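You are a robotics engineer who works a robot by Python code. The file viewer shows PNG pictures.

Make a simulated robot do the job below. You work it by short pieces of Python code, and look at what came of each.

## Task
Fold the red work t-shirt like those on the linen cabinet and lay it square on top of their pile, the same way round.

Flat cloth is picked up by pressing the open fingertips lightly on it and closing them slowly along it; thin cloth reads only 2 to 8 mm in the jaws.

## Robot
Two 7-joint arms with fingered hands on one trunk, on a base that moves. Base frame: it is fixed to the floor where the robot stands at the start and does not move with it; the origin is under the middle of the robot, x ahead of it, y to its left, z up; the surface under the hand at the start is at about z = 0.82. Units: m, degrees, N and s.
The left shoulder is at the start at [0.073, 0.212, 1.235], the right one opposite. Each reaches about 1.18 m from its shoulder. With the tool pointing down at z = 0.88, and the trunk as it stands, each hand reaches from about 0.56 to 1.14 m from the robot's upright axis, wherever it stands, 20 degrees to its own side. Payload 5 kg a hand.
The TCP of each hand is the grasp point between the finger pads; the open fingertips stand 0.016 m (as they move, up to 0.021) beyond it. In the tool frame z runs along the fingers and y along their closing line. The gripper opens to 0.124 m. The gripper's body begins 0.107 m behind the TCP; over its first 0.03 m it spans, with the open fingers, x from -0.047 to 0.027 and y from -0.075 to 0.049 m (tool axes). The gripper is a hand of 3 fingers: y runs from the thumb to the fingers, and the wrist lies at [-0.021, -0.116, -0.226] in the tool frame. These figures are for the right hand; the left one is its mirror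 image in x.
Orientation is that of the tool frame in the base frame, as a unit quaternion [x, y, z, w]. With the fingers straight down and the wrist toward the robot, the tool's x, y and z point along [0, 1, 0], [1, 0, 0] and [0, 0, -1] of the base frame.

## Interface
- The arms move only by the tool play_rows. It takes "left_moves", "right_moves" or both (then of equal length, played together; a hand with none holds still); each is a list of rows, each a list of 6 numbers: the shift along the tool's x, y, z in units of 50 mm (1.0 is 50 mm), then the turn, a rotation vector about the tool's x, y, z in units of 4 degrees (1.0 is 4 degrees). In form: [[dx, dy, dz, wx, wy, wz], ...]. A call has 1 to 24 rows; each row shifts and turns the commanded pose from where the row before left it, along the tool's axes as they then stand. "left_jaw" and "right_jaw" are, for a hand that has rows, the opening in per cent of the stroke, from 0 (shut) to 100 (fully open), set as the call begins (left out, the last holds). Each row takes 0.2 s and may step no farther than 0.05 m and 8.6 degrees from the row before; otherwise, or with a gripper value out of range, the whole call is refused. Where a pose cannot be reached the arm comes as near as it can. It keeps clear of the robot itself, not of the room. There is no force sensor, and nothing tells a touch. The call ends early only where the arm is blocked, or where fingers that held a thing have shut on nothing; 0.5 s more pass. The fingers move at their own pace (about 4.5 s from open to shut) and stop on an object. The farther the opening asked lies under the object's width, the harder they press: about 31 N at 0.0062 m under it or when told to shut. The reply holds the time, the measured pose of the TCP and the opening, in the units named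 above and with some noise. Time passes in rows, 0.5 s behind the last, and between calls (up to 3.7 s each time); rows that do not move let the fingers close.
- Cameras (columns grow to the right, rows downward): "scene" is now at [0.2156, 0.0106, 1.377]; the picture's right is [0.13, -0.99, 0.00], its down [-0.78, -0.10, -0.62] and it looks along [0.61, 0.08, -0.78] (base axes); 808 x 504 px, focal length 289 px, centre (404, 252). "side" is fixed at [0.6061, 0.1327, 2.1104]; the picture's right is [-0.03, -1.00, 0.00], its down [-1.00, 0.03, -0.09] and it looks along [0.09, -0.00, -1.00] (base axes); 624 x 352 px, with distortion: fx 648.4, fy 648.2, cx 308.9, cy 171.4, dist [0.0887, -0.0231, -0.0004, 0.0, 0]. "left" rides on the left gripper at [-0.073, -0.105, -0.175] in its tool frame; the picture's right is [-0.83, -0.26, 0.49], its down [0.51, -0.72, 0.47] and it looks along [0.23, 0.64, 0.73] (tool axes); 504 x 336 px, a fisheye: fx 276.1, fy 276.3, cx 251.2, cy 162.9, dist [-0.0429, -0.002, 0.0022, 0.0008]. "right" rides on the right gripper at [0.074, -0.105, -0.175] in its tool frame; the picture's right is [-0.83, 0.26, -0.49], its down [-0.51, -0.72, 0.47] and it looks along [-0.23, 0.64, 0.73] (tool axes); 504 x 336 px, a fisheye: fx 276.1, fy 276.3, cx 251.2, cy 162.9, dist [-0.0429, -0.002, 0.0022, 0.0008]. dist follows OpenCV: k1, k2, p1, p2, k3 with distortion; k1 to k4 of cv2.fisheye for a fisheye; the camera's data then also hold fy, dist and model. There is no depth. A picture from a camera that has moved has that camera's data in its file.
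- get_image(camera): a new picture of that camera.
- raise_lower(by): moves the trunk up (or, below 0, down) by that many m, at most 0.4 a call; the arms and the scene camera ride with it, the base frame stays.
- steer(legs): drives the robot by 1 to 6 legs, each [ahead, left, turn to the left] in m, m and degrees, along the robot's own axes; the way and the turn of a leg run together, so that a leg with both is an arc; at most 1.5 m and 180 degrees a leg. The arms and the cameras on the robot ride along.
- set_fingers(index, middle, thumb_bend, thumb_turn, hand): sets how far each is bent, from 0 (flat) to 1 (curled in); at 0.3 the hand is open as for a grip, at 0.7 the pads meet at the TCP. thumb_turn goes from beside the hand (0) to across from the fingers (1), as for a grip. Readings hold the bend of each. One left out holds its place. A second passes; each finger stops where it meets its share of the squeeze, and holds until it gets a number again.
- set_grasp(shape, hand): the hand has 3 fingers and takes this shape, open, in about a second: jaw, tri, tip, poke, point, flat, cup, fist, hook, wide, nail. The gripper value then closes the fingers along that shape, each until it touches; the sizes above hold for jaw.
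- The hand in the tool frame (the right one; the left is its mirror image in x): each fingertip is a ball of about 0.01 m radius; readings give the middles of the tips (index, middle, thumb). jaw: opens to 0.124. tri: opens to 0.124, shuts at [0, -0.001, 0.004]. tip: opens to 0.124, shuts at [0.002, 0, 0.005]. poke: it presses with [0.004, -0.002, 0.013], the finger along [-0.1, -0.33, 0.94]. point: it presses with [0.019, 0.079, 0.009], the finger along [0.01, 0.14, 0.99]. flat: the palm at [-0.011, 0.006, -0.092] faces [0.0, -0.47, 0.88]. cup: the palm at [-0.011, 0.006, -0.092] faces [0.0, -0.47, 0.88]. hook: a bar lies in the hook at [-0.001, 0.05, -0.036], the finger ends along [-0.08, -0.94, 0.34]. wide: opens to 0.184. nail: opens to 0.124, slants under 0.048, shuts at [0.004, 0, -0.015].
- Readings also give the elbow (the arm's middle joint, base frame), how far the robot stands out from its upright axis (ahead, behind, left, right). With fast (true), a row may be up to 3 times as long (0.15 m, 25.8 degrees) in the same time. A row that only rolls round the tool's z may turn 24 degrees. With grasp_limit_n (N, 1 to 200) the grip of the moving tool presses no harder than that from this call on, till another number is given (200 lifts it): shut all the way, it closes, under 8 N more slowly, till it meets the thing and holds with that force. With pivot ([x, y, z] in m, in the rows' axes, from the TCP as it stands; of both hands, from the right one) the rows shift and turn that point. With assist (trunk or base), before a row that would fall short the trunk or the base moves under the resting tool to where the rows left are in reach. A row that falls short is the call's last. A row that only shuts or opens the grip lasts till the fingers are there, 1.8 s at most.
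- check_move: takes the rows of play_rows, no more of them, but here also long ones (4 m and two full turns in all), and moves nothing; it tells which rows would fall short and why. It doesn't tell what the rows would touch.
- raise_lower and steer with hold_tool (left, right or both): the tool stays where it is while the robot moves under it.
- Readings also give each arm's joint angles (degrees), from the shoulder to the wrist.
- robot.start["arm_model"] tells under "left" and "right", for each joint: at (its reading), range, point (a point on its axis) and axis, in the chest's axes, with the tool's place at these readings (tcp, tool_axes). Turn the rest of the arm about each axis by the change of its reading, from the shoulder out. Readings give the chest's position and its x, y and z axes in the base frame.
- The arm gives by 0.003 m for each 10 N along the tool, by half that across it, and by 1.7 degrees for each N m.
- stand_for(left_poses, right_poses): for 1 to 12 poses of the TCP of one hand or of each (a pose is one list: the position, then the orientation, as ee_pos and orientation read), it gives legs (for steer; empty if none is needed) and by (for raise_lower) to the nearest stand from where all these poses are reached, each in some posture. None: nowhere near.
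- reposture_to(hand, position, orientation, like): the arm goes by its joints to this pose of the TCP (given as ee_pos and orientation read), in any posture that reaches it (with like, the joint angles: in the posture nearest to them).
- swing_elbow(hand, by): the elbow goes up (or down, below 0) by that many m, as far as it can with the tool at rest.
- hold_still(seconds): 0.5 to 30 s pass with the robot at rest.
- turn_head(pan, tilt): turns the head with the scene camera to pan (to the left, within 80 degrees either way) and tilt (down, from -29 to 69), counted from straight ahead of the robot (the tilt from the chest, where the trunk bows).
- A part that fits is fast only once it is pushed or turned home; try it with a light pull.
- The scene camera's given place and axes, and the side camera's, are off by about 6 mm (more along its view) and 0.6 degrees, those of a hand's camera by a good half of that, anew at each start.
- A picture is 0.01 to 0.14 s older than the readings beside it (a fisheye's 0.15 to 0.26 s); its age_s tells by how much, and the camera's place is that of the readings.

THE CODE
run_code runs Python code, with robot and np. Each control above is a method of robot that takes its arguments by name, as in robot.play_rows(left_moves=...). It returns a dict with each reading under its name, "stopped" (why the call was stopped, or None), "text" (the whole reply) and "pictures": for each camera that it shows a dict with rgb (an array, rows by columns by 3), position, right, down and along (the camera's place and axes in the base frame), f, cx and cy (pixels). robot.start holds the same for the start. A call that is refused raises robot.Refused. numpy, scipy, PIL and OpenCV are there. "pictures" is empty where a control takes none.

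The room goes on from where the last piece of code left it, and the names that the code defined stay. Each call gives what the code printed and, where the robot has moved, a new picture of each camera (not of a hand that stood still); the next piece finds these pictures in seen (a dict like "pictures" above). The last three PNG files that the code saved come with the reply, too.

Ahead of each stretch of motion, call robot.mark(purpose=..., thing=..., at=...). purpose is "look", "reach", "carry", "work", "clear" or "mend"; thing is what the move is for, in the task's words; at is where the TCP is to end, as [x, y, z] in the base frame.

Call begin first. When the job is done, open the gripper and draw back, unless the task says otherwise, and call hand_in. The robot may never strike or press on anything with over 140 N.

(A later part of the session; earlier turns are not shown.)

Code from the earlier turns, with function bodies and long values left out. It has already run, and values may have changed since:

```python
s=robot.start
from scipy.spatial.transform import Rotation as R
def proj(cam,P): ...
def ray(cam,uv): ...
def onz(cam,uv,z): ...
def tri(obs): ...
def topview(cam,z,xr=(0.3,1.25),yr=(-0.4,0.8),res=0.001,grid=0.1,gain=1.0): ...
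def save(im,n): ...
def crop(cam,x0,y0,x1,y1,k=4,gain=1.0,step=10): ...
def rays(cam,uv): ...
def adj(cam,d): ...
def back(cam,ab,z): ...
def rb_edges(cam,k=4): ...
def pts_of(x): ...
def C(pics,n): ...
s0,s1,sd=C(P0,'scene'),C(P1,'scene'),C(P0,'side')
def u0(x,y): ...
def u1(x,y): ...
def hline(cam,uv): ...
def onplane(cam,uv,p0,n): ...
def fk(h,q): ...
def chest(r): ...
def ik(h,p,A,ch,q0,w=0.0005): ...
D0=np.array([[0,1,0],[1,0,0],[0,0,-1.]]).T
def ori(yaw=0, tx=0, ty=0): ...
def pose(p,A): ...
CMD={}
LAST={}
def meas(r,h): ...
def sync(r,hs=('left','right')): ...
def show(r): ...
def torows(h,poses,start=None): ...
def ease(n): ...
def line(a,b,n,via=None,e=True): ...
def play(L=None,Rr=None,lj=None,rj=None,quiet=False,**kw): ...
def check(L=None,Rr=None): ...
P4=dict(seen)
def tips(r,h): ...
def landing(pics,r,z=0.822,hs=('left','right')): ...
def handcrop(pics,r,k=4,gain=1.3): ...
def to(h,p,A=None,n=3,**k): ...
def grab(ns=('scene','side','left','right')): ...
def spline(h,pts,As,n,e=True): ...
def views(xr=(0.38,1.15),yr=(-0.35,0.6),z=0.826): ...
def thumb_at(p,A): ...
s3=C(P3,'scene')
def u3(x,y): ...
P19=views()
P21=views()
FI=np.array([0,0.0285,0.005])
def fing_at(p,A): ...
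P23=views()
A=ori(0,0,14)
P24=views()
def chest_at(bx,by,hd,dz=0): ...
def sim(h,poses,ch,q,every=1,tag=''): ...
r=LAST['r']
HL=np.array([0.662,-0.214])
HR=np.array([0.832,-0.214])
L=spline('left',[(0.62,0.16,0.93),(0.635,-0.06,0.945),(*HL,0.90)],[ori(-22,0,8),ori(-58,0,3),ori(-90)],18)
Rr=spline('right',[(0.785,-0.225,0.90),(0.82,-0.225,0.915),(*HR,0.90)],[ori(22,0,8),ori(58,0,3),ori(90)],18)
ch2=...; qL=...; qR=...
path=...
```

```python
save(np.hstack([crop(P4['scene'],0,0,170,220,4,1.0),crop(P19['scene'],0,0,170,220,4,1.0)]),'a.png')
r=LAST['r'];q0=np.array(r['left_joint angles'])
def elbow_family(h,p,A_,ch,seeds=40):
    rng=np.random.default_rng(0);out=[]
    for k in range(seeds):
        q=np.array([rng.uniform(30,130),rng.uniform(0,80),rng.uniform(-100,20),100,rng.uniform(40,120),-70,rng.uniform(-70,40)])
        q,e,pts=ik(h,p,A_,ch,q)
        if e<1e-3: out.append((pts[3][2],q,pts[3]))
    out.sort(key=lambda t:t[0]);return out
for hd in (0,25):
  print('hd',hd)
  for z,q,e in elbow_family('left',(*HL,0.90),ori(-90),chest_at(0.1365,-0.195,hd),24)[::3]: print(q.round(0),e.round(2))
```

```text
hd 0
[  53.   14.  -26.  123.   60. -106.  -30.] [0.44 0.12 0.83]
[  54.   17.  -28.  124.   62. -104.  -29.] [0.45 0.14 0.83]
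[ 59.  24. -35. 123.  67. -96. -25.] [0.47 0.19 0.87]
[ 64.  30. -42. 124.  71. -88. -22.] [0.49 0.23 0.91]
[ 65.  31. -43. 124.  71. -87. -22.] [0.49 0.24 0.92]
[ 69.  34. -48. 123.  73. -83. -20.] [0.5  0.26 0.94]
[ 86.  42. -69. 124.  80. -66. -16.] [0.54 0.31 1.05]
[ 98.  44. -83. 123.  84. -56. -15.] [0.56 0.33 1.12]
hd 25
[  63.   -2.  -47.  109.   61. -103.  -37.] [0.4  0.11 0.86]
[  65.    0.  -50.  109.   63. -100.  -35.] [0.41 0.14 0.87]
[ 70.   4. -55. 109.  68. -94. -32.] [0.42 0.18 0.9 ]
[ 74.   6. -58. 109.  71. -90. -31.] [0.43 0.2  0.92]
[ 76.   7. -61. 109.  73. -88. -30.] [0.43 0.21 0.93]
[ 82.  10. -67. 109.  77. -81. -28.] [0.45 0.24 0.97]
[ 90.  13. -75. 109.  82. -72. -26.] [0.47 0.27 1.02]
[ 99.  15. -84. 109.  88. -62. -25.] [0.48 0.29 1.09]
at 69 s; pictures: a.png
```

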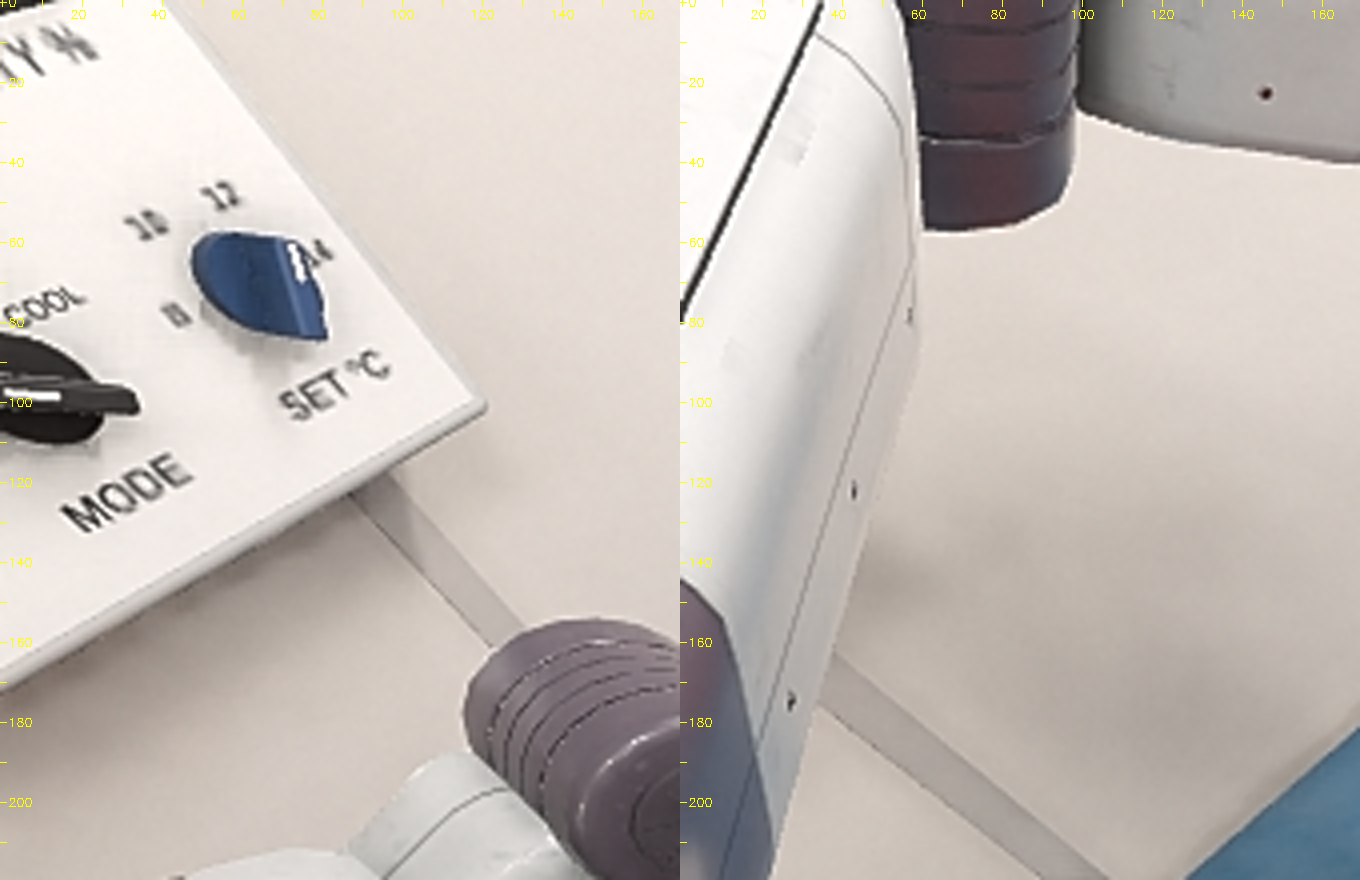

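```python
print('panel corner',tri([(C(P4,'scene'),(121,101)),(C(P21,'scene'),(44.5,131))]))
ch=chest(r)
qn=ik('left',(*HL,0.93),ori(-90),ch,[86,42,-69,124,80,-66,-16])[0]
qs=ik('left',(0.63,0.25,0.94),ori(-10,0,8),ch,q0)[0]
for t in np.linspace(0,1,9):
    q=qs+(qn-qs)*t;p,A_,pts,ax=fk('left',q);print(q.round(0),(ch[0]+ch[1]@p).round(3),(ch[0]+ch[1]@pts[3]).round(2))
# self-motion: lower the elbow, then rows
def swing_sim(h,p,A_,ch,q,dz):
    q,e,pts=ik(h,p,A_,ch,q);z1=pts[3][2]+dz
    for it in range(400):
        pp,AA,pt,ax=fk(h,q);J=np.r_[np.cross(ax,pp-pt).T,0.3*ax.T];n=np.linalg.svd(J)[2][-1]
        za=(ch[1]@fk(h,q+n)[2][3])[2]-(ch[1]@pt[3])[2]
        q,e,pts=ik(h,p,A_,ch,q+n*np.sign(za*dz)*1.5)
        if (pts[3][2]-z1)*dz>0:break
    return q,pts
for dz in (-0.15,-0.2):
    q,pts=swing_sim('left',*CMD['left'],ch,q0,dz);print('swing',dz,q.round(0),pts[3].round(2))
    sim('left',L,ch,q,4)
```

```text
panel corner (array([0.55467428, 0.67262193, 1.08154133]), [np.float64(0.7907210911026505), np.float64(0.9177984739259173)])
[-20.  76.  45. 132.  71. -67.  23.] [0.63 0.25 0.94] [0.16 0.49 1.15]
[ -6.  71.  31. 131.  73. -67.  18.] [0.63  0.223 0.915] [0.16 0.48 1.1 ]
[  7.  67.  17. 130.  74. -67.  13.] [0.64  0.176 0.895] [0.18 0.46 1.06]
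[ 21.  63.   3. 129.  75. -67.   9.] [0.655 0.112 0.885] [0.22 0.44 1.01]
[ 34.  59. -11. 128.  77. -67.   4.] [0.67  0.038 0.886] [0.27 0.42 0.99]
[ 48.  55. -25. 127.  78. -67.  -1.] [ 0.679 -0.04   0.897] [0.34 0.4  0.97]
[ 61.  50. -39. 126.  80. -67.  -5.] [ 0.679 -0.113  0.912] [0.41 0.37 0.98]
[ 75.  46. -53. 125.  81. -68. -10.] [ 0.672 -0.173  0.924] [0.48 0.34 1.01]
[ 89.  42. -67. 124.  83. -68. -15.] [ 0.662 -0.214  0.93 ] [0.54 0.31 1.06]
swing -0.15 [  8.  62.  19. 126.  58. -82.  24.] [0.17 0.45 1.02]
 l [0.625 0.229 0.9  ] [  8.  63.  22. 132.  64. -81.  18.] 0.0 elb [0.17 0.45 1.03] wr [0.56 0.27 1.14]
 l [0.621 0.102 0.941] [ 26.  68.   2. 139.  71. -76.  14.] 0.0001 elb [0.24 0.46 1.06] wr [0.56 0.18 1.18]
 l [ 0.638 -0.084  0.942] [ 58.  47. -30. 136.  70. -85.   2.] 0.0001 elb [0.4  0.36 0.96] wr [0.61 0.03 1.17]
 l [ 0.656 -0.186  0.912] [ 65.  35. -41. 127.  71. -86. -15.] 0.0001 elb [0.48 0.27 0.92] wr [ 0.67 -0.07  1.14]
 l [ 0.662 -0.214  0.9  ] [ 66.  31. -44. 123.  72. -86. -21.] 0.0 elb [0.49 0.24 0.92] wr [ 0.68 -0.1   1.13]
swing -0.2 [ 12.  56.  19. 126.  55. -88.  20.] [0.17 0.42 0.98]
 l [0.625 0.229 0.9  ] [ 13.  57.  21. 132.  62. -87.  15.] 0.0 elb [0.18 0.42 0.98] wr [0.56 0.27 1.14]
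 l [0.621 0.102 0.941] [ 28.  60.   5. 139.  69. -84.  11.] 0.0001 elb [0.24 0.43 0.99] wr [0.56 0.18 1.18]
 l [ 0.638 -0.084  0.942] [ 55.  44. -26. 136.  69. -89.   0.] 0.0001 elb [0.4  0.34 0.93] wr [0.61 0.03 1.17]
 l [ 0.656 -0.186  0.912] [ 62.  32. -38. 127.  70. -89. -16.] 0.0 elb [0.47 0.25 0.91] wr [ 0.67 -0.07  1.14]
 l [ 0.662 -0.214  0.9  ] [ 64.  29. -41. 123.  71. -89. -22.] 0.0 elb [0.48 0.23 0.9 ] wr [ 0.68 -0.1   1.13]
at 69 s; pictures: none, as the robot has not moved
```

```python
robot.mark(purpose='reach',thing='hem of the red t-shirt',at=[0.662,-0.214,0.93])
L=line(CMD['left'],((0.63,0.24,0.955),ori(-12,0,8)),12,via=(0.63,0.275,0.93))
Rr=spline('right',[(0.78,-0.225,0.895),(0.815,-0.222,0.915),(*HR,0.92)],[ori(24,0,9),ori(58,0,4),ori(90)],12,e=False)
print(np.abs(np.array(torows('right',Rr))[:,3:]).max())
r=play(L,Rr,34,34)
r=robot.reposture_to(hand='left',position=[float(HL[0]),float(HL[1]),0.93],orientation=[float(v) for v in R.from_matrix(ori(-90)).as_quat()],like=[98,44,-80,124,85,-59,-14]);sync(r,('left',));show(r)
```

```text
2.1236352372382954
t 71.6 stopped None base [0.1366, -0.1949, 0.3] chest [0.1915, -0.1957, 1.2426] out [0.78, 0.26, 0.77, 0.57]
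left [0.6306 0.2394 0.9555] err mm [ 0.6 -0.6  0.5] deg [-0.1  0.2  0.2] gap 0.0423 bend [0.57, 0.56, 0.56, 1.0] elbow [0.1619, 0.487, 1.1532]
   tips [[-0.0075, 0.0297, 0.0052], [0.0158, 0.0305, 0.0048], [-0.0001, -0.0312, 0.003]] q [-18.0, 76.3, 45.8, 132.3, 73.5, -68.1, 22.1]
right [ 0.8322 -0.2138  0.9199] err mm [ 0.2  0.2 -0.1] deg [0.2 0.2 0.2] gap 0.042 bend [0.56, 0.57, 0.57, 1.0] elbow [0.5839, -0.679, 1.106]
   tips [[0.0089, 0.0308, 0.0046], [-0.0169, 0.0299, 0.0049], [-0.0001, -0.0319, 0.0032]] q [97.4, 38.7, -72.8, 98.5, 96.6, -65.7, -37.0]
t 78.8 stopped None base [0.1366, -0.1949, 0.3] chest [0.191, -0.1957, 1.2431] out [0.78, 0.26, 0.6, 0.57]
left [ 0.6624 -0.2137  0.9298] err mm [0. 0. 0.] deg [0. 0. 0.] gap 0.0423 bend [0.57, 0.56, 0.56, 1.0] elbow [0.554, 0.3241, 1.1079]
   tips [[-0.0075, 0.0297, 0.0052], [0.0158, 0.0305, 0.0048], [-0.0001, -0.0312, 0.003]] q [96.4, 44.1, -76.5, 124.4, 84.9, -60.8, -14.0]
right [ 0.8324 -0.2137  0.9197] err mm [ 0.4  0.3 -0.3] deg [0.1 0.2 0. ] gap 0.042 bend [0.56, 0.57, 0.57, 1.0] elbow [0.584, -0.6778, 1.1068]
   tips [[0.0089, 0.0308, 0.0046], [-0.0169, 0.0299, 0.0049], [-0.0001, -0.0319, 0.0032]] q [97.3, 38.6, -72.9, 98.4, 96.5, -65.7, -36.8]
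at 79 s; pictures: scene, right, left, side
```

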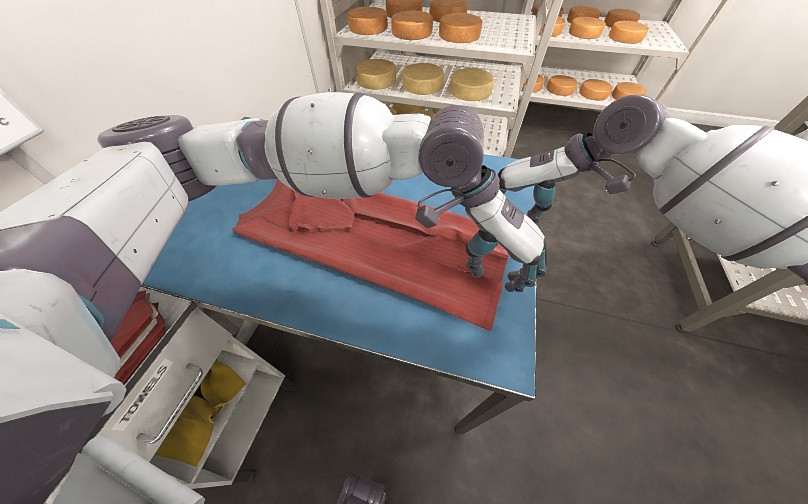

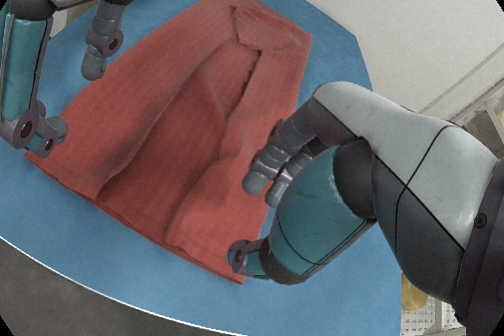

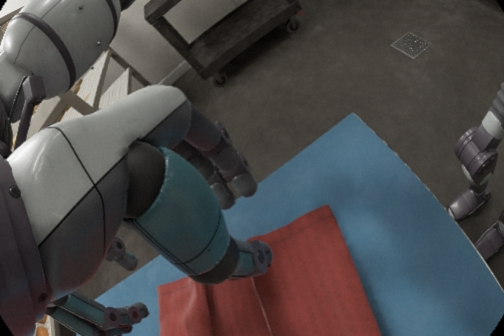

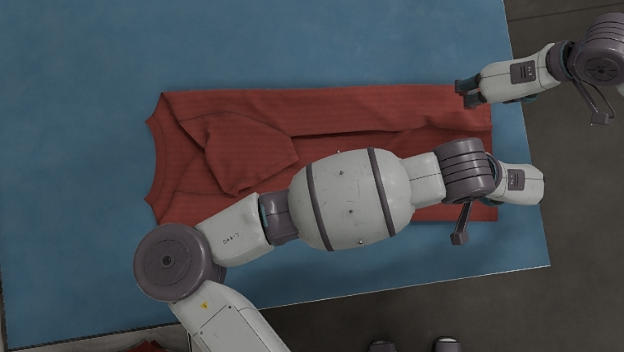

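```python
P25=grab();s25=C(P25,'scene')
h1=tri([(s0,u0(1018,406)),(s1,u1(458,630)),(s3,u3(1105,545))]);h2=tri([(s0,u0(915,729)),(s3,u3(918,830))]);print(h1,h2)
ux=np.array([np.cos(np.radians(6.5)),np.sin(np.radians(6.5)),0]);uy=np.array([-ux[1],ux[0],0])
for n,p in [('cab corner',(0.4274,0.3701,0.82)),('h1',h1[0]),('h2',h2[0]),('tipR',(0.404,0.433,0)),('tipL',(0.3837,0.5796,0)),('shR',(0.3772,0.3746,0)),('shL',(0.345,0.65,0))]: print(n,round(np.dot(p,ux),3),round(np.dot(p,uy),3))
save(crop(P25['scene'],40,270,300,504,4,1.3),'a.png')
a=landing(P25,LAST['r'],0.826,('left',));b=landing(P25,LAST['r'],0.829,('right',))
save(np.hstack([a,b]),'b.png')
save(crop(P25['right'],0,0,330,320,3,1.2),'c.png')
```

```text
(array([0.31865044, 0.35246522, 0.72117691]), [np.float64(0.3352384241570295), np.float64(0.2677981935368474), np.float64(0.395655935797191)]) (array([0.18138609, 0.33935491, 0.71641579]), [np.float64(0.2466204726149911), np.float64(0.17831162682547336)])
cab corner 0.467 0.319
h1 0.357 0.314
h2 0.219 0.317
tipR 0.45 0.384
tipL 0.447 0.532
shR 0.417 0.329
shL 0.416 0.607
at 79 s; pictures: a.png, b.png, c.png
```

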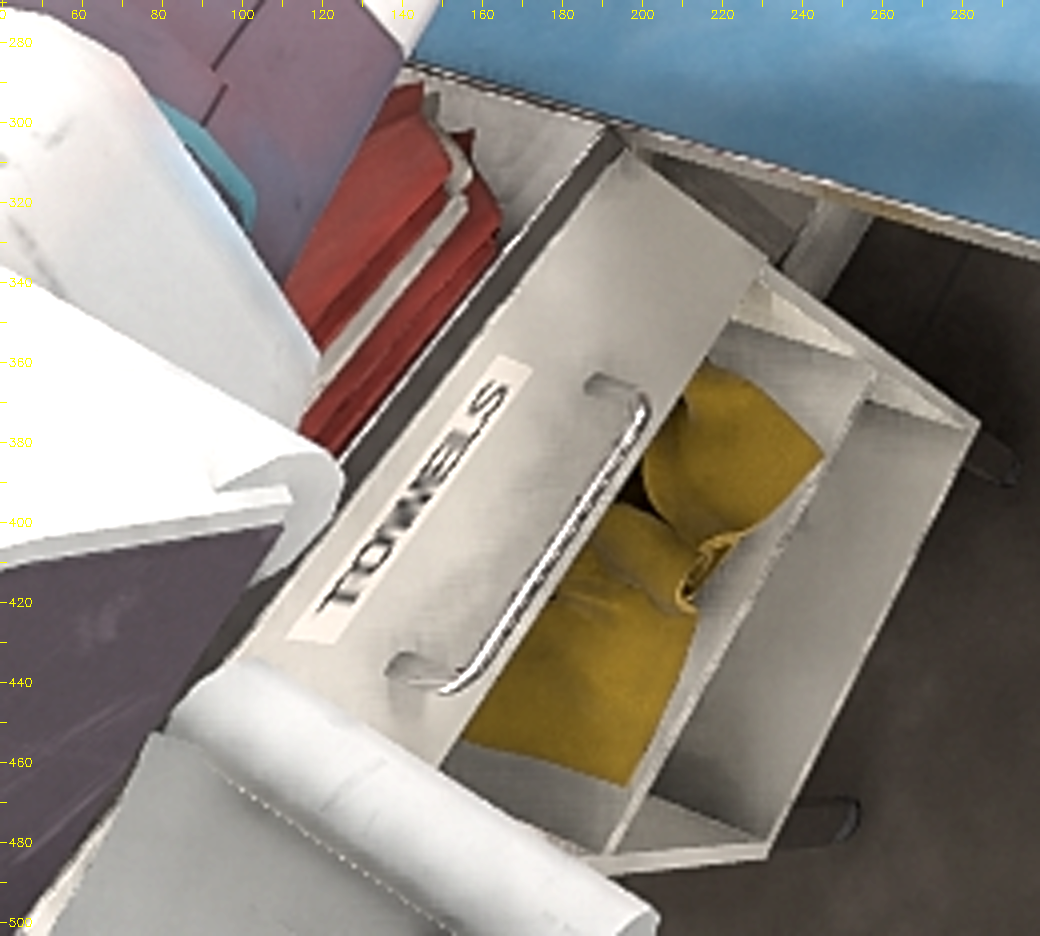

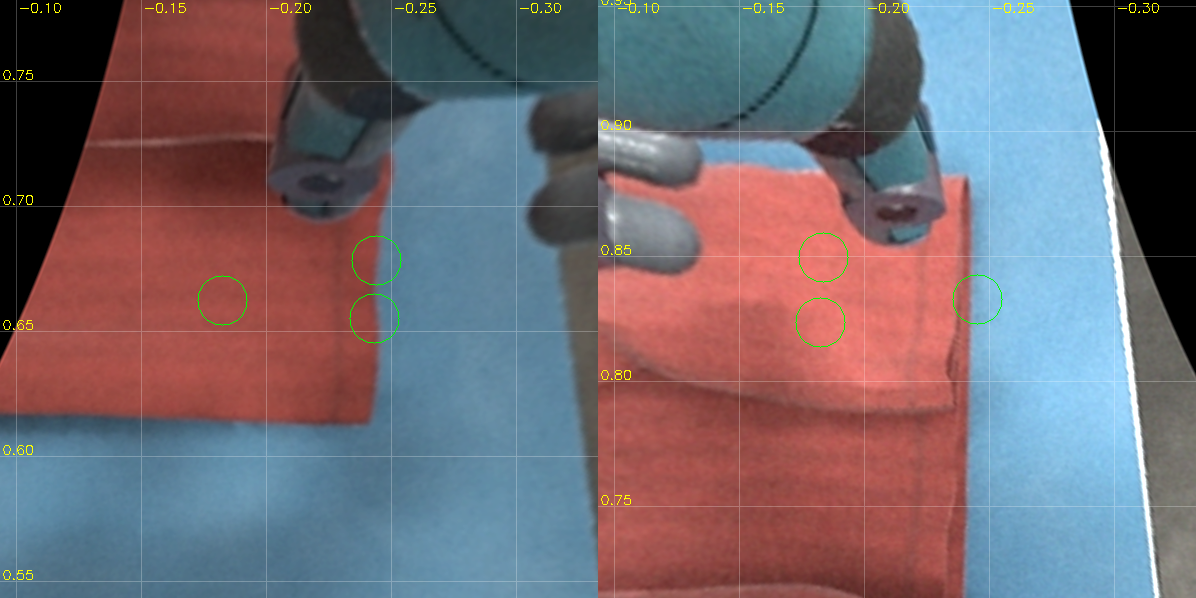

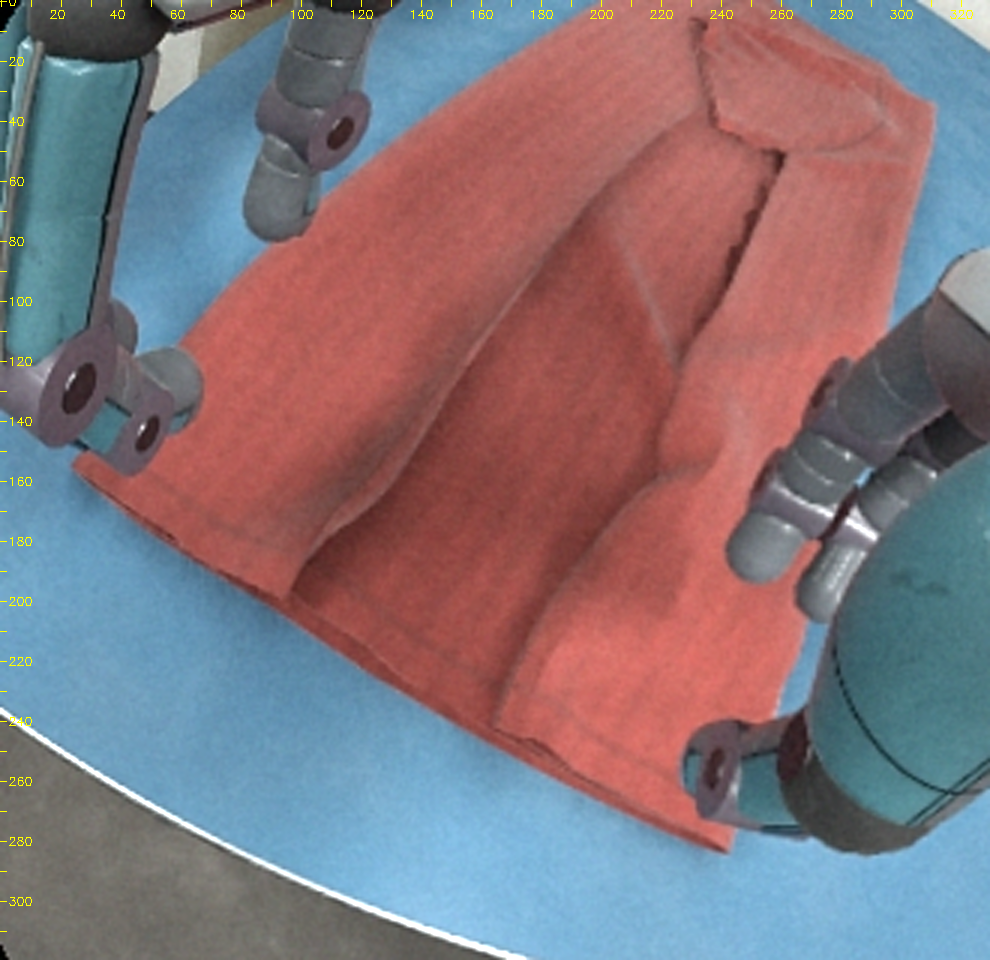

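```python
r=LAST['r']
def oriP(h,pk=0.0,lean=0.0,roll=0.0):
    # pk: turn of the package about z; lean>0: fingers point along the travel (+y at pk=0); roll>0: fingers point away from the robot (+x at pk=0)
    y=-90 if h=='left' else 90
    return (R.from_euler('z',pk,degrees=True)*R.from_euler('x',lean,degrees=True)*R.from_euler('y',-roll,degrees=True)*R.from_euler('z',y,degrees=True)).as_matrix()@D0
print(oriP('left',0,20,0)[:,2],oriP('left',0,0,20)[:,2])
for st in [(0.12,-0.19,28)]:
    qL,qR=r['left_joint angles'],r['right_joint angles']
    for t in (0.33,0.66,1):
        ch2=chest_at(0.1365+(st[0]-0.1365)*t,-0.195+(st[1]+0.195)*t,st[2]*t)
        qL=ik('left',*CMD['left'],ch2,qL)[0];qR=ik('right',*CMD['right'],ch2,qR)[0]
    path=[(-0.214,0.84,0,0),(-0.15,0.93,0,0),(-0.05,1.04,0,0),(0.08,1.12,0,0),(0.2,1.05,-5,0),(0.3,0.96,-10,0),(0.40,0.87,-15,0),(0.25,0.92,0,10),(0.11,0.84,0,20),(0.2,1.0,0,20),(0.3,1.12,0,25),(0.35,1.21,0,30)]
    sim('left',[((HL[0],y,z),oriP('left',0,l,ro)) for y,z,l,ro in path],ch2,qL);sim('right',[((HR[0],y,z),oriP('right',0,l,ro)) for y,z,l,ro in path],ch2,qR)
```

```text
[-2.77555756e-17  3.42020143e-01 -9.39692621e-01] [ 3.42020143e-01  2.77555756e-17 -9.39692621e-01]
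 l [ 0.662 -0.214  0.84 ] [ 94.  10. -86. 102.  86. -62. -31.] 0.0 elb [0.45 0.28 1.05] wr [ 0.68 -0.1   1.07]
 l [ 0.662 -0.15   0.93 ] [ 99.  16. -80. 107.  93. -67. -32.] 0.0 elb [0.44 0.33 1.09] wr [ 0.68 -0.03  1.16]
 l [ 0.662 -0.05   1.04 ] [106.  24. -72. 108. 105. -75. -37.] 0.0001 elb [0.4  0.39 1.15] wr [0.68 0.07 1.27]
 l [0.662 0.08  1.12 ] [110.  33. -66. 103. 115. -85. -46.] 0.0 elb [0.34 0.43 1.19] wr [0.68 0.2  1.35]
 l [0.662 0.2   1.05 ] [102.  41. -65.  96. 118. -88. -63.] 0.0002 elb [0.28 0.46 1.15] wr [0.68 0.33 1.26]
 l [0.662 0.3   0.96 ] [ 96.  44. -64.  83. 120. -91. -80.] 0.0 elb [0.24 0.47 1.11] wr [0.68 0.45 1.16]
 l [0.662 0.4   0.87 ] [ 92.  41. -64.  62. 121. -97. -98.] 0.0001 elb [0.26 0.45 1.08] wr [0.68 0.57 1.06]
 l [0.662 0.25  0.92 ] [ 93.  47. -66.  98. 107. -77. -77.] 0.0002 elb [0.22 0.47 1.1 ] wr [0.64 0.37 1.15]
 l [0.662 0.11  0.84 ] [ 85.  44. -71. 111.  90. -59. -68.] 0.0001 elb [0.22 0.45 1.05] wr [0.61 0.23 1.06]
 l [0.662 0.2   1.   ] [ 96.  49. -63. 109. 105. -71. -71.] 0.0002 elb [0.21 0.48 1.12] wr [0.6  0.32 1.22]
 l [0.662 0.3   1.12 ] [102.  53. -57. 101. 114. -79. -79.] 0.0001 elb [0.18 0.5  1.17] wr [0.59 0.42 1.33]
 l [0.662 0.35  1.21 ] [108.  54. -53.  95. 118. -84. -83.] 0.0 elb [0.18 0.5  1.2 ] wr [0.57 0.47 1.42]
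 r [ 0.832 -0.214  0.84 ] [ 83.  76. -71. 109. 101. -48. -41.] 0.0 elb [ 0.61 -0.69  1.16] wr [ 0.85 -0.33  1.07]
 r [ 0.832 -0.15   0.93 ] [ 91.  72. -68. 111.  98. -56. -29.] 0.0 elb [ 0.64 -0.65  1.16] wr [ 0.85 -0.27  1.16]
 r [ 0.832 -0.05   1.04 ] [101.  60. -65. 108.  96. -67. -17.] 0.0001 elb [ 0.7  -0.57  1.17] wr [ 0.85 -0.17  1.27]
 r [0.832 0.08  1.12 ] [110.  44. -66.  98.  93. -73.  -9.] 0.0002 elb [ 0.75 -0.44  1.2 ] wr [ 0.85 -0.04  1.35]
 r [0.832 0.2   1.05 ] [110.  29. -72.  85.  86. -72.  -8.] 0.0002 elb [ 0.76 -0.32  1.19] wr [0.85 0.1  1.28]
 r [0.832 0.3   0.96 ] [108.  15. -77.  68.  82. -70. -12.] 0.0 elb [ 0.74 -0.2   1.16] wr [0.85 0.23 1.2 ]
 r [0.832 0.4   0.87 ] [106.  -6. -79.  33.  83. -67. -25.] 0.0001 elb [ 0.65 -0.05  1.15] wr [0.85 0.35 1.12]
 r [0.832 0.25  0.92 ] [103.  27. -79.  87.  70. -56.  -5.] 0.0001 elb [ 0.75 -0.3   1.13] wr [0.81 0.13 1.15]
 r [0.832 0.11  0.84 ] [ 96.  43. -83. 104.  52. -49.   0.] 0.0001 elb [ 0.73 -0.44  1.1 ] wr [ 0.78 -0.01  1.06]
 r [0.832 0.2   1.   ] [108.  34. -79.  99.  63. -60.   0.] 0.0002 elb [ 0.76 -0.36  1.17] wr [0.77 0.08 1.22]
 r [0.832 0.3   1.12 ] [117.  21. -77.  88.  64. -66.  -1.] 0.0001 elb [ 0.75 -0.25  1.24] wr [0.76 0.18 1.33]
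 r [0.832 0.35  1.21 ] [124.  14. -76.  79.  65. -69.  -4.] 0.0001 elb [ 0.74 -0.19  1.29] wr [0.74 0.23 1.42]
at 79 s; pictures: none, as the robot has not moved
```

```python
robot.mark(purpose='reach',thing='hem of the red t-shirt',at=[0.662,-0.214,0.93])
r=robot.steer(legs=[[-0.015,0.008,28]],hold_tool='both');print(r['stopped']);show(r);sync(r)
P26=grab()
a=landing(P26,r,0.826,('left',));b=landing(P26,r,0.829,('right',))
save(np.hstack([a,b]),'b.png')
```

```text
None
t 83.5 stopped None base [0.1214, -0.1917, 27.4] chest [0.1684, -0.1664, 1.2433] out [0.68, 0.26, 0.32, 0.76]
left [ 0.6621 -0.2181  0.9301] err mm [-0.3 -4.4  0.3] deg [ 0.3  0.3 -0.3] gap 0.0423 bend [0.57, 0.56, 0.56, 1.0] elbow [0.47, 0.2798, 1.0909]
   tips [[-0.0075, 0.0297, 0.0052], [0.0158, 0.0305, 0.0048], [-0.0001, -0.0312, 0.003]] q [99.6, 9.4, -81.4, 105.0, 90.3, -66.3, -27.1]
right [ 0.8322 -0.2185  0.9198] err mm [ 0.2 -4.5 -0.2] deg [ 0.   0.1 -0.3] gap 0.042 bend [0.56, 0.57, 0.57, 1.0] elbow [0.603, -0.698, 1.1801]
   tips [[0.0089, 0.0308, 0.0046], [-0.0169, 0.0299, 0.0049], [-0.0001, -0.0319, 0.0032]] q [86.8, 78.2, -66.2, 111.6, 103.3, -54.9, -37.0]
at 84 s; pictures: scene, right, left, side, b.png
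```

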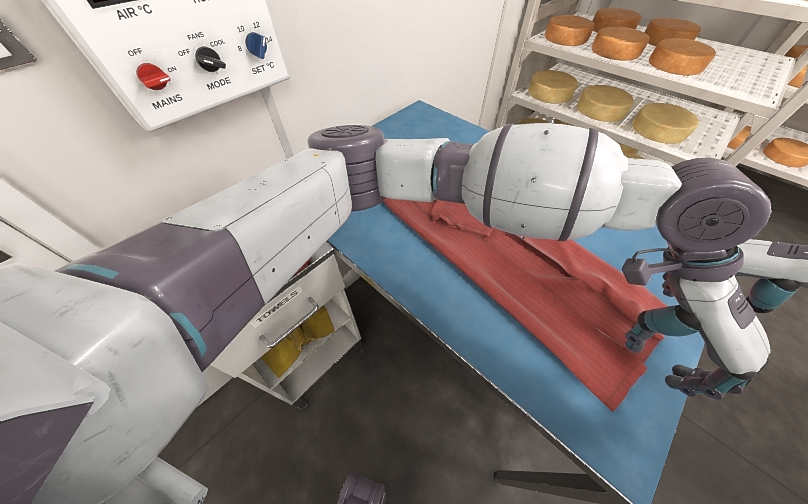

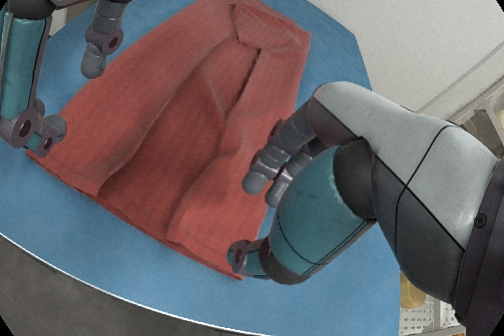

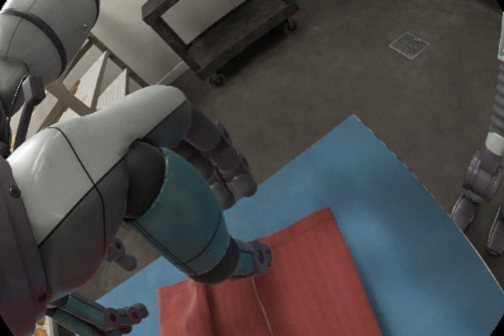

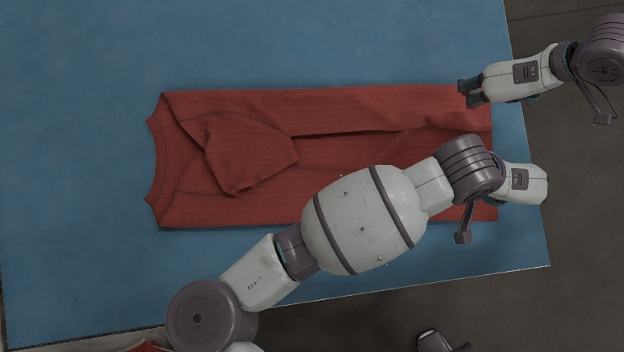

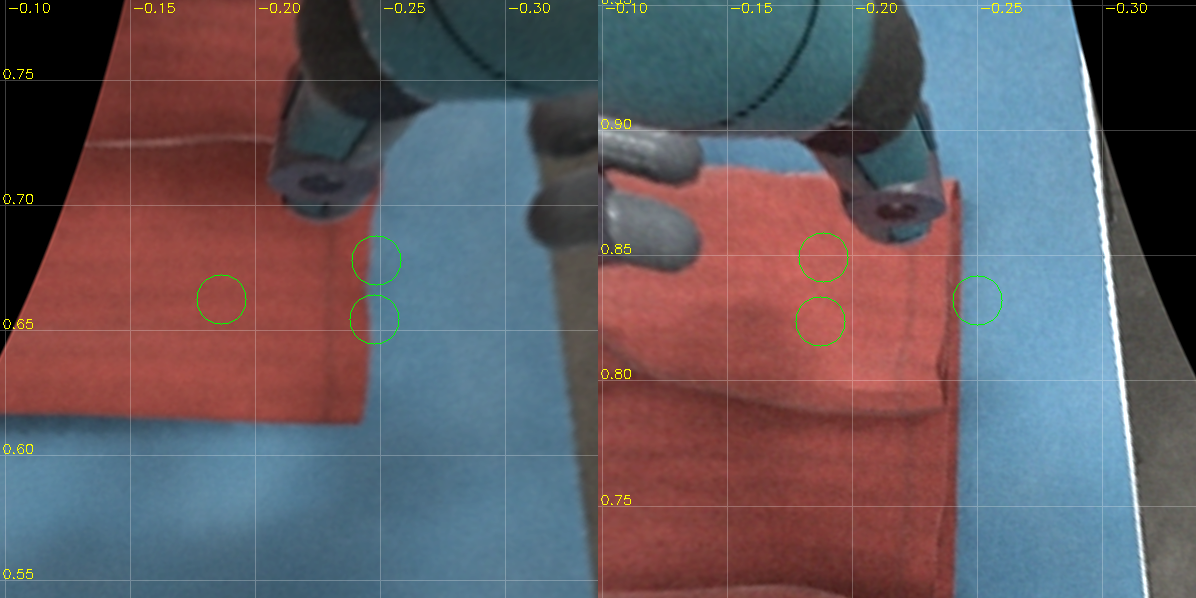

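```python
HL=np.array([0.657,-0.2025]);HR=np.array([0.835,-0.200])
robot.mark(purpose='reach',thing='hem of the red t-shirt',at=[0.657,-0.2025,0.837])
L=line(CMD['left'],((*HL,0.8355),oriP('left',0,-1)),9,via=(*HL,0.89));Rr=line(CMD['right'],((*HR,0.840),oriP('right',0,1)),9,via=(*HR,0.89))
r=play(L,Rr,38,38)
P27=grab();save(handcrop(P27,r),'c.png')
```

```text
t 85.8 stopped None base [0.1213, -0.1917, 27.4] chest [0.1681, -0.166, 1.2433] out [0.69, 0.26, 0.34, 0.75]
left [ 0.657  -0.2023  0.8363] err mm [0.  0.2 0.8] deg [ 0.2 -0.2 -0.3] gap 0.0473 bend [0.55, 0.55, 0.55, 1.0] elbow [0.4391, 0.289, 1.039]
   tips [[-0.0082, 0.0327, 0.0053], [0.0161, 0.0325, 0.0049], [-0.0002, -0.034, 0.0023]] q [93.1, 12.1, -85.4, 103.2, 85.9, -61.7, -33.0]
right [ 0.8355 -0.1993  0.8419] err mm [0.5 0.7 1.9] deg [ 0.1 -0.1  0.1] gap 0.0476 bend [0.55, 0.55, 0.55, 1.0] elbow [0.615, -0.6809, 1.148]
   tips [[0.0092, 0.0327, 0.0051], [-0.0167, 0.0329, 0.0038], [0.0006, -0.0351, 0.0026]] q [81.0, 74.3, -68.0, 108.1, 100.6, -48.3, -40.3]
at 86 s; pictures: scene, right, left, side, c.png
```

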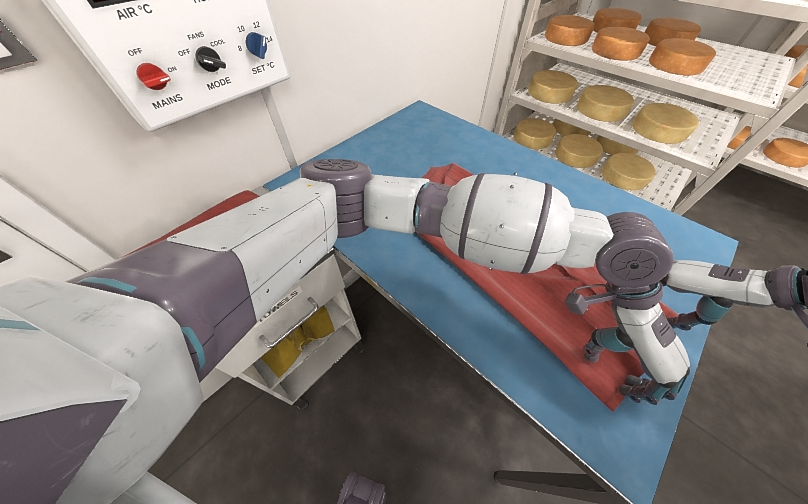

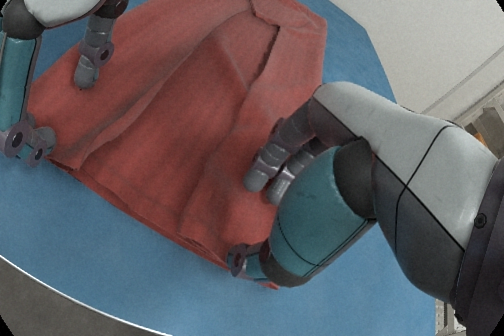

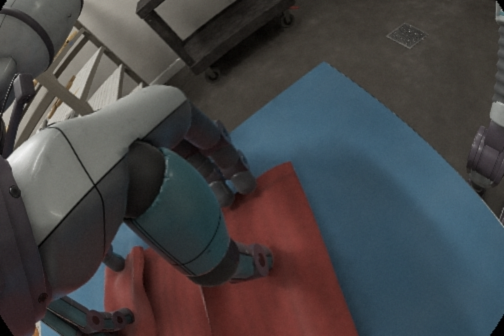

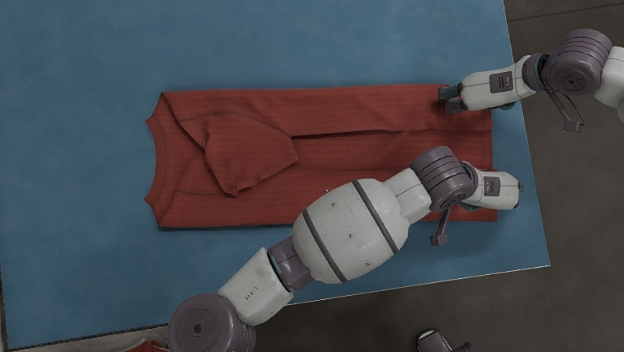

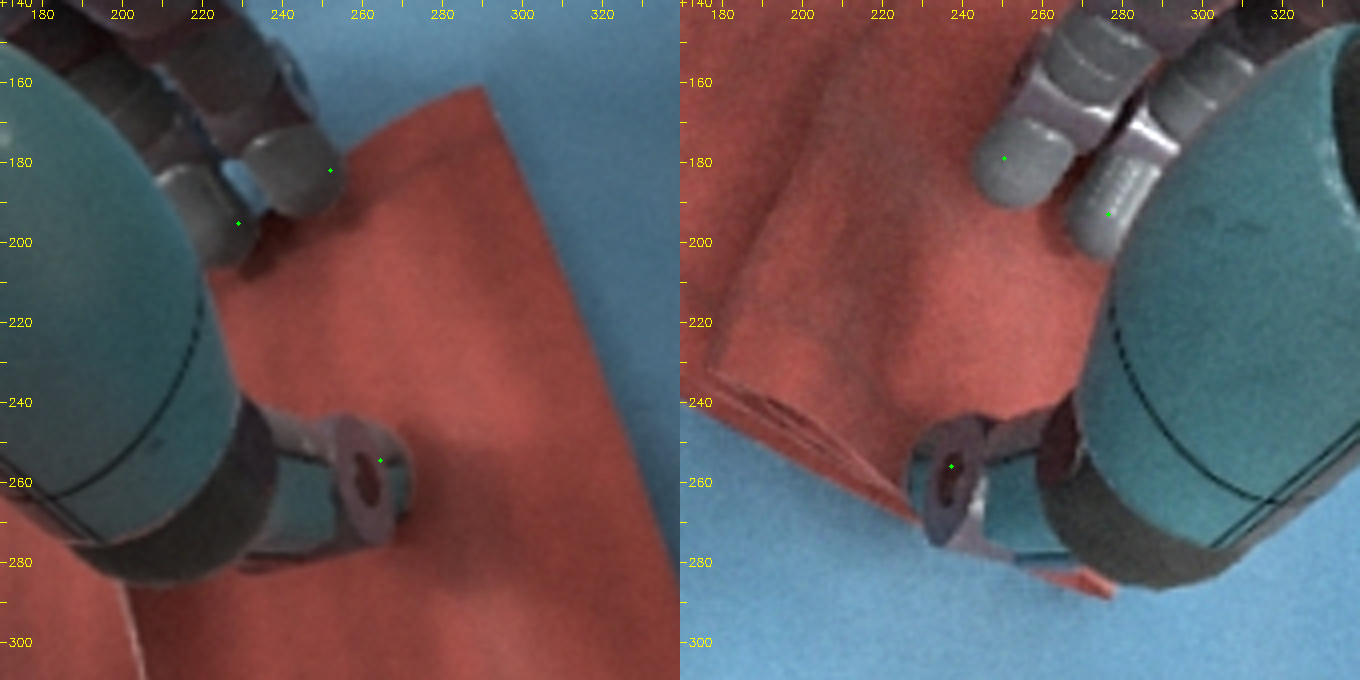

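```python
L=to('left',(*HL,0.833),n=1);Rr=to('right',(*HR,0.8388),n=1)
r=play(L,Rr)
r=play(L*11,Rr*11,0,0)
P28=grab();save(handcrop(P28,r),'c.png')
robot.mark(purpose='work',thing='red t-shirt: fold the hem up to the collar',at=[0.656,-0.155,0.925])
L=line(CMD['left'],((0.656,-0.16,0.925),oriP('left')),7,via=(0.657,-0.2,0.88));Rr=line(CMD['right'],((0.837,-0.158,0.93),oriP('right')),7,via=(0.835,-0.198,0.885))
r=play(L,Rr)
P29=views()
```

```text
t 86.6 stopped None base [0.1214, -0.1917, 27.4] chest [0.1678, -0.1662, 1.243] out [0.69, 0.26, 0.34, 0.75]
left [ 0.6569 -0.2025  0.8344] err mm [-0.1  0.   1.4] deg [ 0.1 -0.3 -0.3] gap 0.0476 bend [0.55, 0.55, 0.55, 1.0] elbow [0.439, 0.2893, 1.038]
   tips [[-0.0082, 0.0327, 0.0053], [0.0161, 0.0325, 0.0049], [-0.0002, -0.034, 0.0023]] q [92.9, 12.1, -85.5, 103.2, 85.7, -61.6, -33.1]
right [ 0.8358 -0.1989  0.8421] err mm [0.8 1.1 3.3] deg [ 0.1 -0.2  0.1] gap 0.0455 bend [0.55, 0.55, 0.56, 1.0] elbow [0.615, -0.6809, 1.148]
   tips [[0.0092, 0.0327, 0.0051], [-0.0148, 0.0333, 0.0051], [-0.0002, -0.0341, 0.0036]] q [81.0, 74.2, -68.0, 108.1, 100.4, -48.3, -40.1]
t 91.2 stopped None base [0.1214, -0.1917, 27.4] chest [0.1679, -0.1659, 1.243] out [0.68, 0.26, 0.34, 0.75]
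left [ 0.6567 -0.2021  0.835 ] err mm [-0.3  0.4  2. ] deg [-0.1 -0.  -0.2] gap 0.0 bend [0.7, 0.71, 0.68, 1.0] elbow [0.438, 0.2891, 1.037]
   tips [[-0.0089, 0.0035, 0.0057], [0.0133, 0.0027, 0.005], [0.0005, -0.0153, 0.0045]] q [92.8, 12.1, -85.3, 103.1, 86.0, -61.6, -33.2]
right [ 0.8356 -0.1984  0.8419] err mm [0.6 1.6 3.1] deg [ 0.3 -0.2 -0. ] gap 0.0 bend [0.7, 0.7, 0.68, 1.0] elbow [0.615, -0.6809, 1.148]
   tips [[0.0111, 0.0079, 0.0049], [-0.0148, 0.0089, 0.0053], [0.0001, -0.0123, 0.0032]] q [81.0, 74.3, -68.0, 108.1, 100.5, -48.2, -40.1]
t 93.1 stopped None base [0.1213, -0.1917, 27.4] chest [0.1685, -0.166, 1.244] out [0.7, 0.26, 0.38, 0.74]
left [ 0.6561 -0.1599  0.9252] err mm [0.1 0.1 0.2] deg [ 0.  -0.  -0.2] gap 0.0 bend [0.7, 0.71, 0.68, 1.0] elbow [0.437, 0.3221, 1.0881]
   tips [[-0.0089, 0.0035, 0.0057], [0.0133, 0.0027, 0.005], [0.0005, -0.0153, 0.0045]] q [98.6, 15.7, -80.2, 107.5, 92.3, -67.3, -31.3]
right [ 0.8368 -0.1576  0.9302] err mm [-0.2  0.4  0.2] deg [-0.   0.1  0. ] gap 0.0 bend [0.7, 0.7, 0.68, 1.0] elbow [0.639, -0.6578, 1.1589]
   tips [[0.0111, 0.0079, 0.0049], [-0.0148, 0.0089, 0.0053], [0.0001, -0.0123, 0.0032]] q [88.9, 71.2, -65.6, 110.2, 98.5, -57.4, -30.4]
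at 93 s; pictures: scene, right, left, side, c.png, a.png, b.png
```

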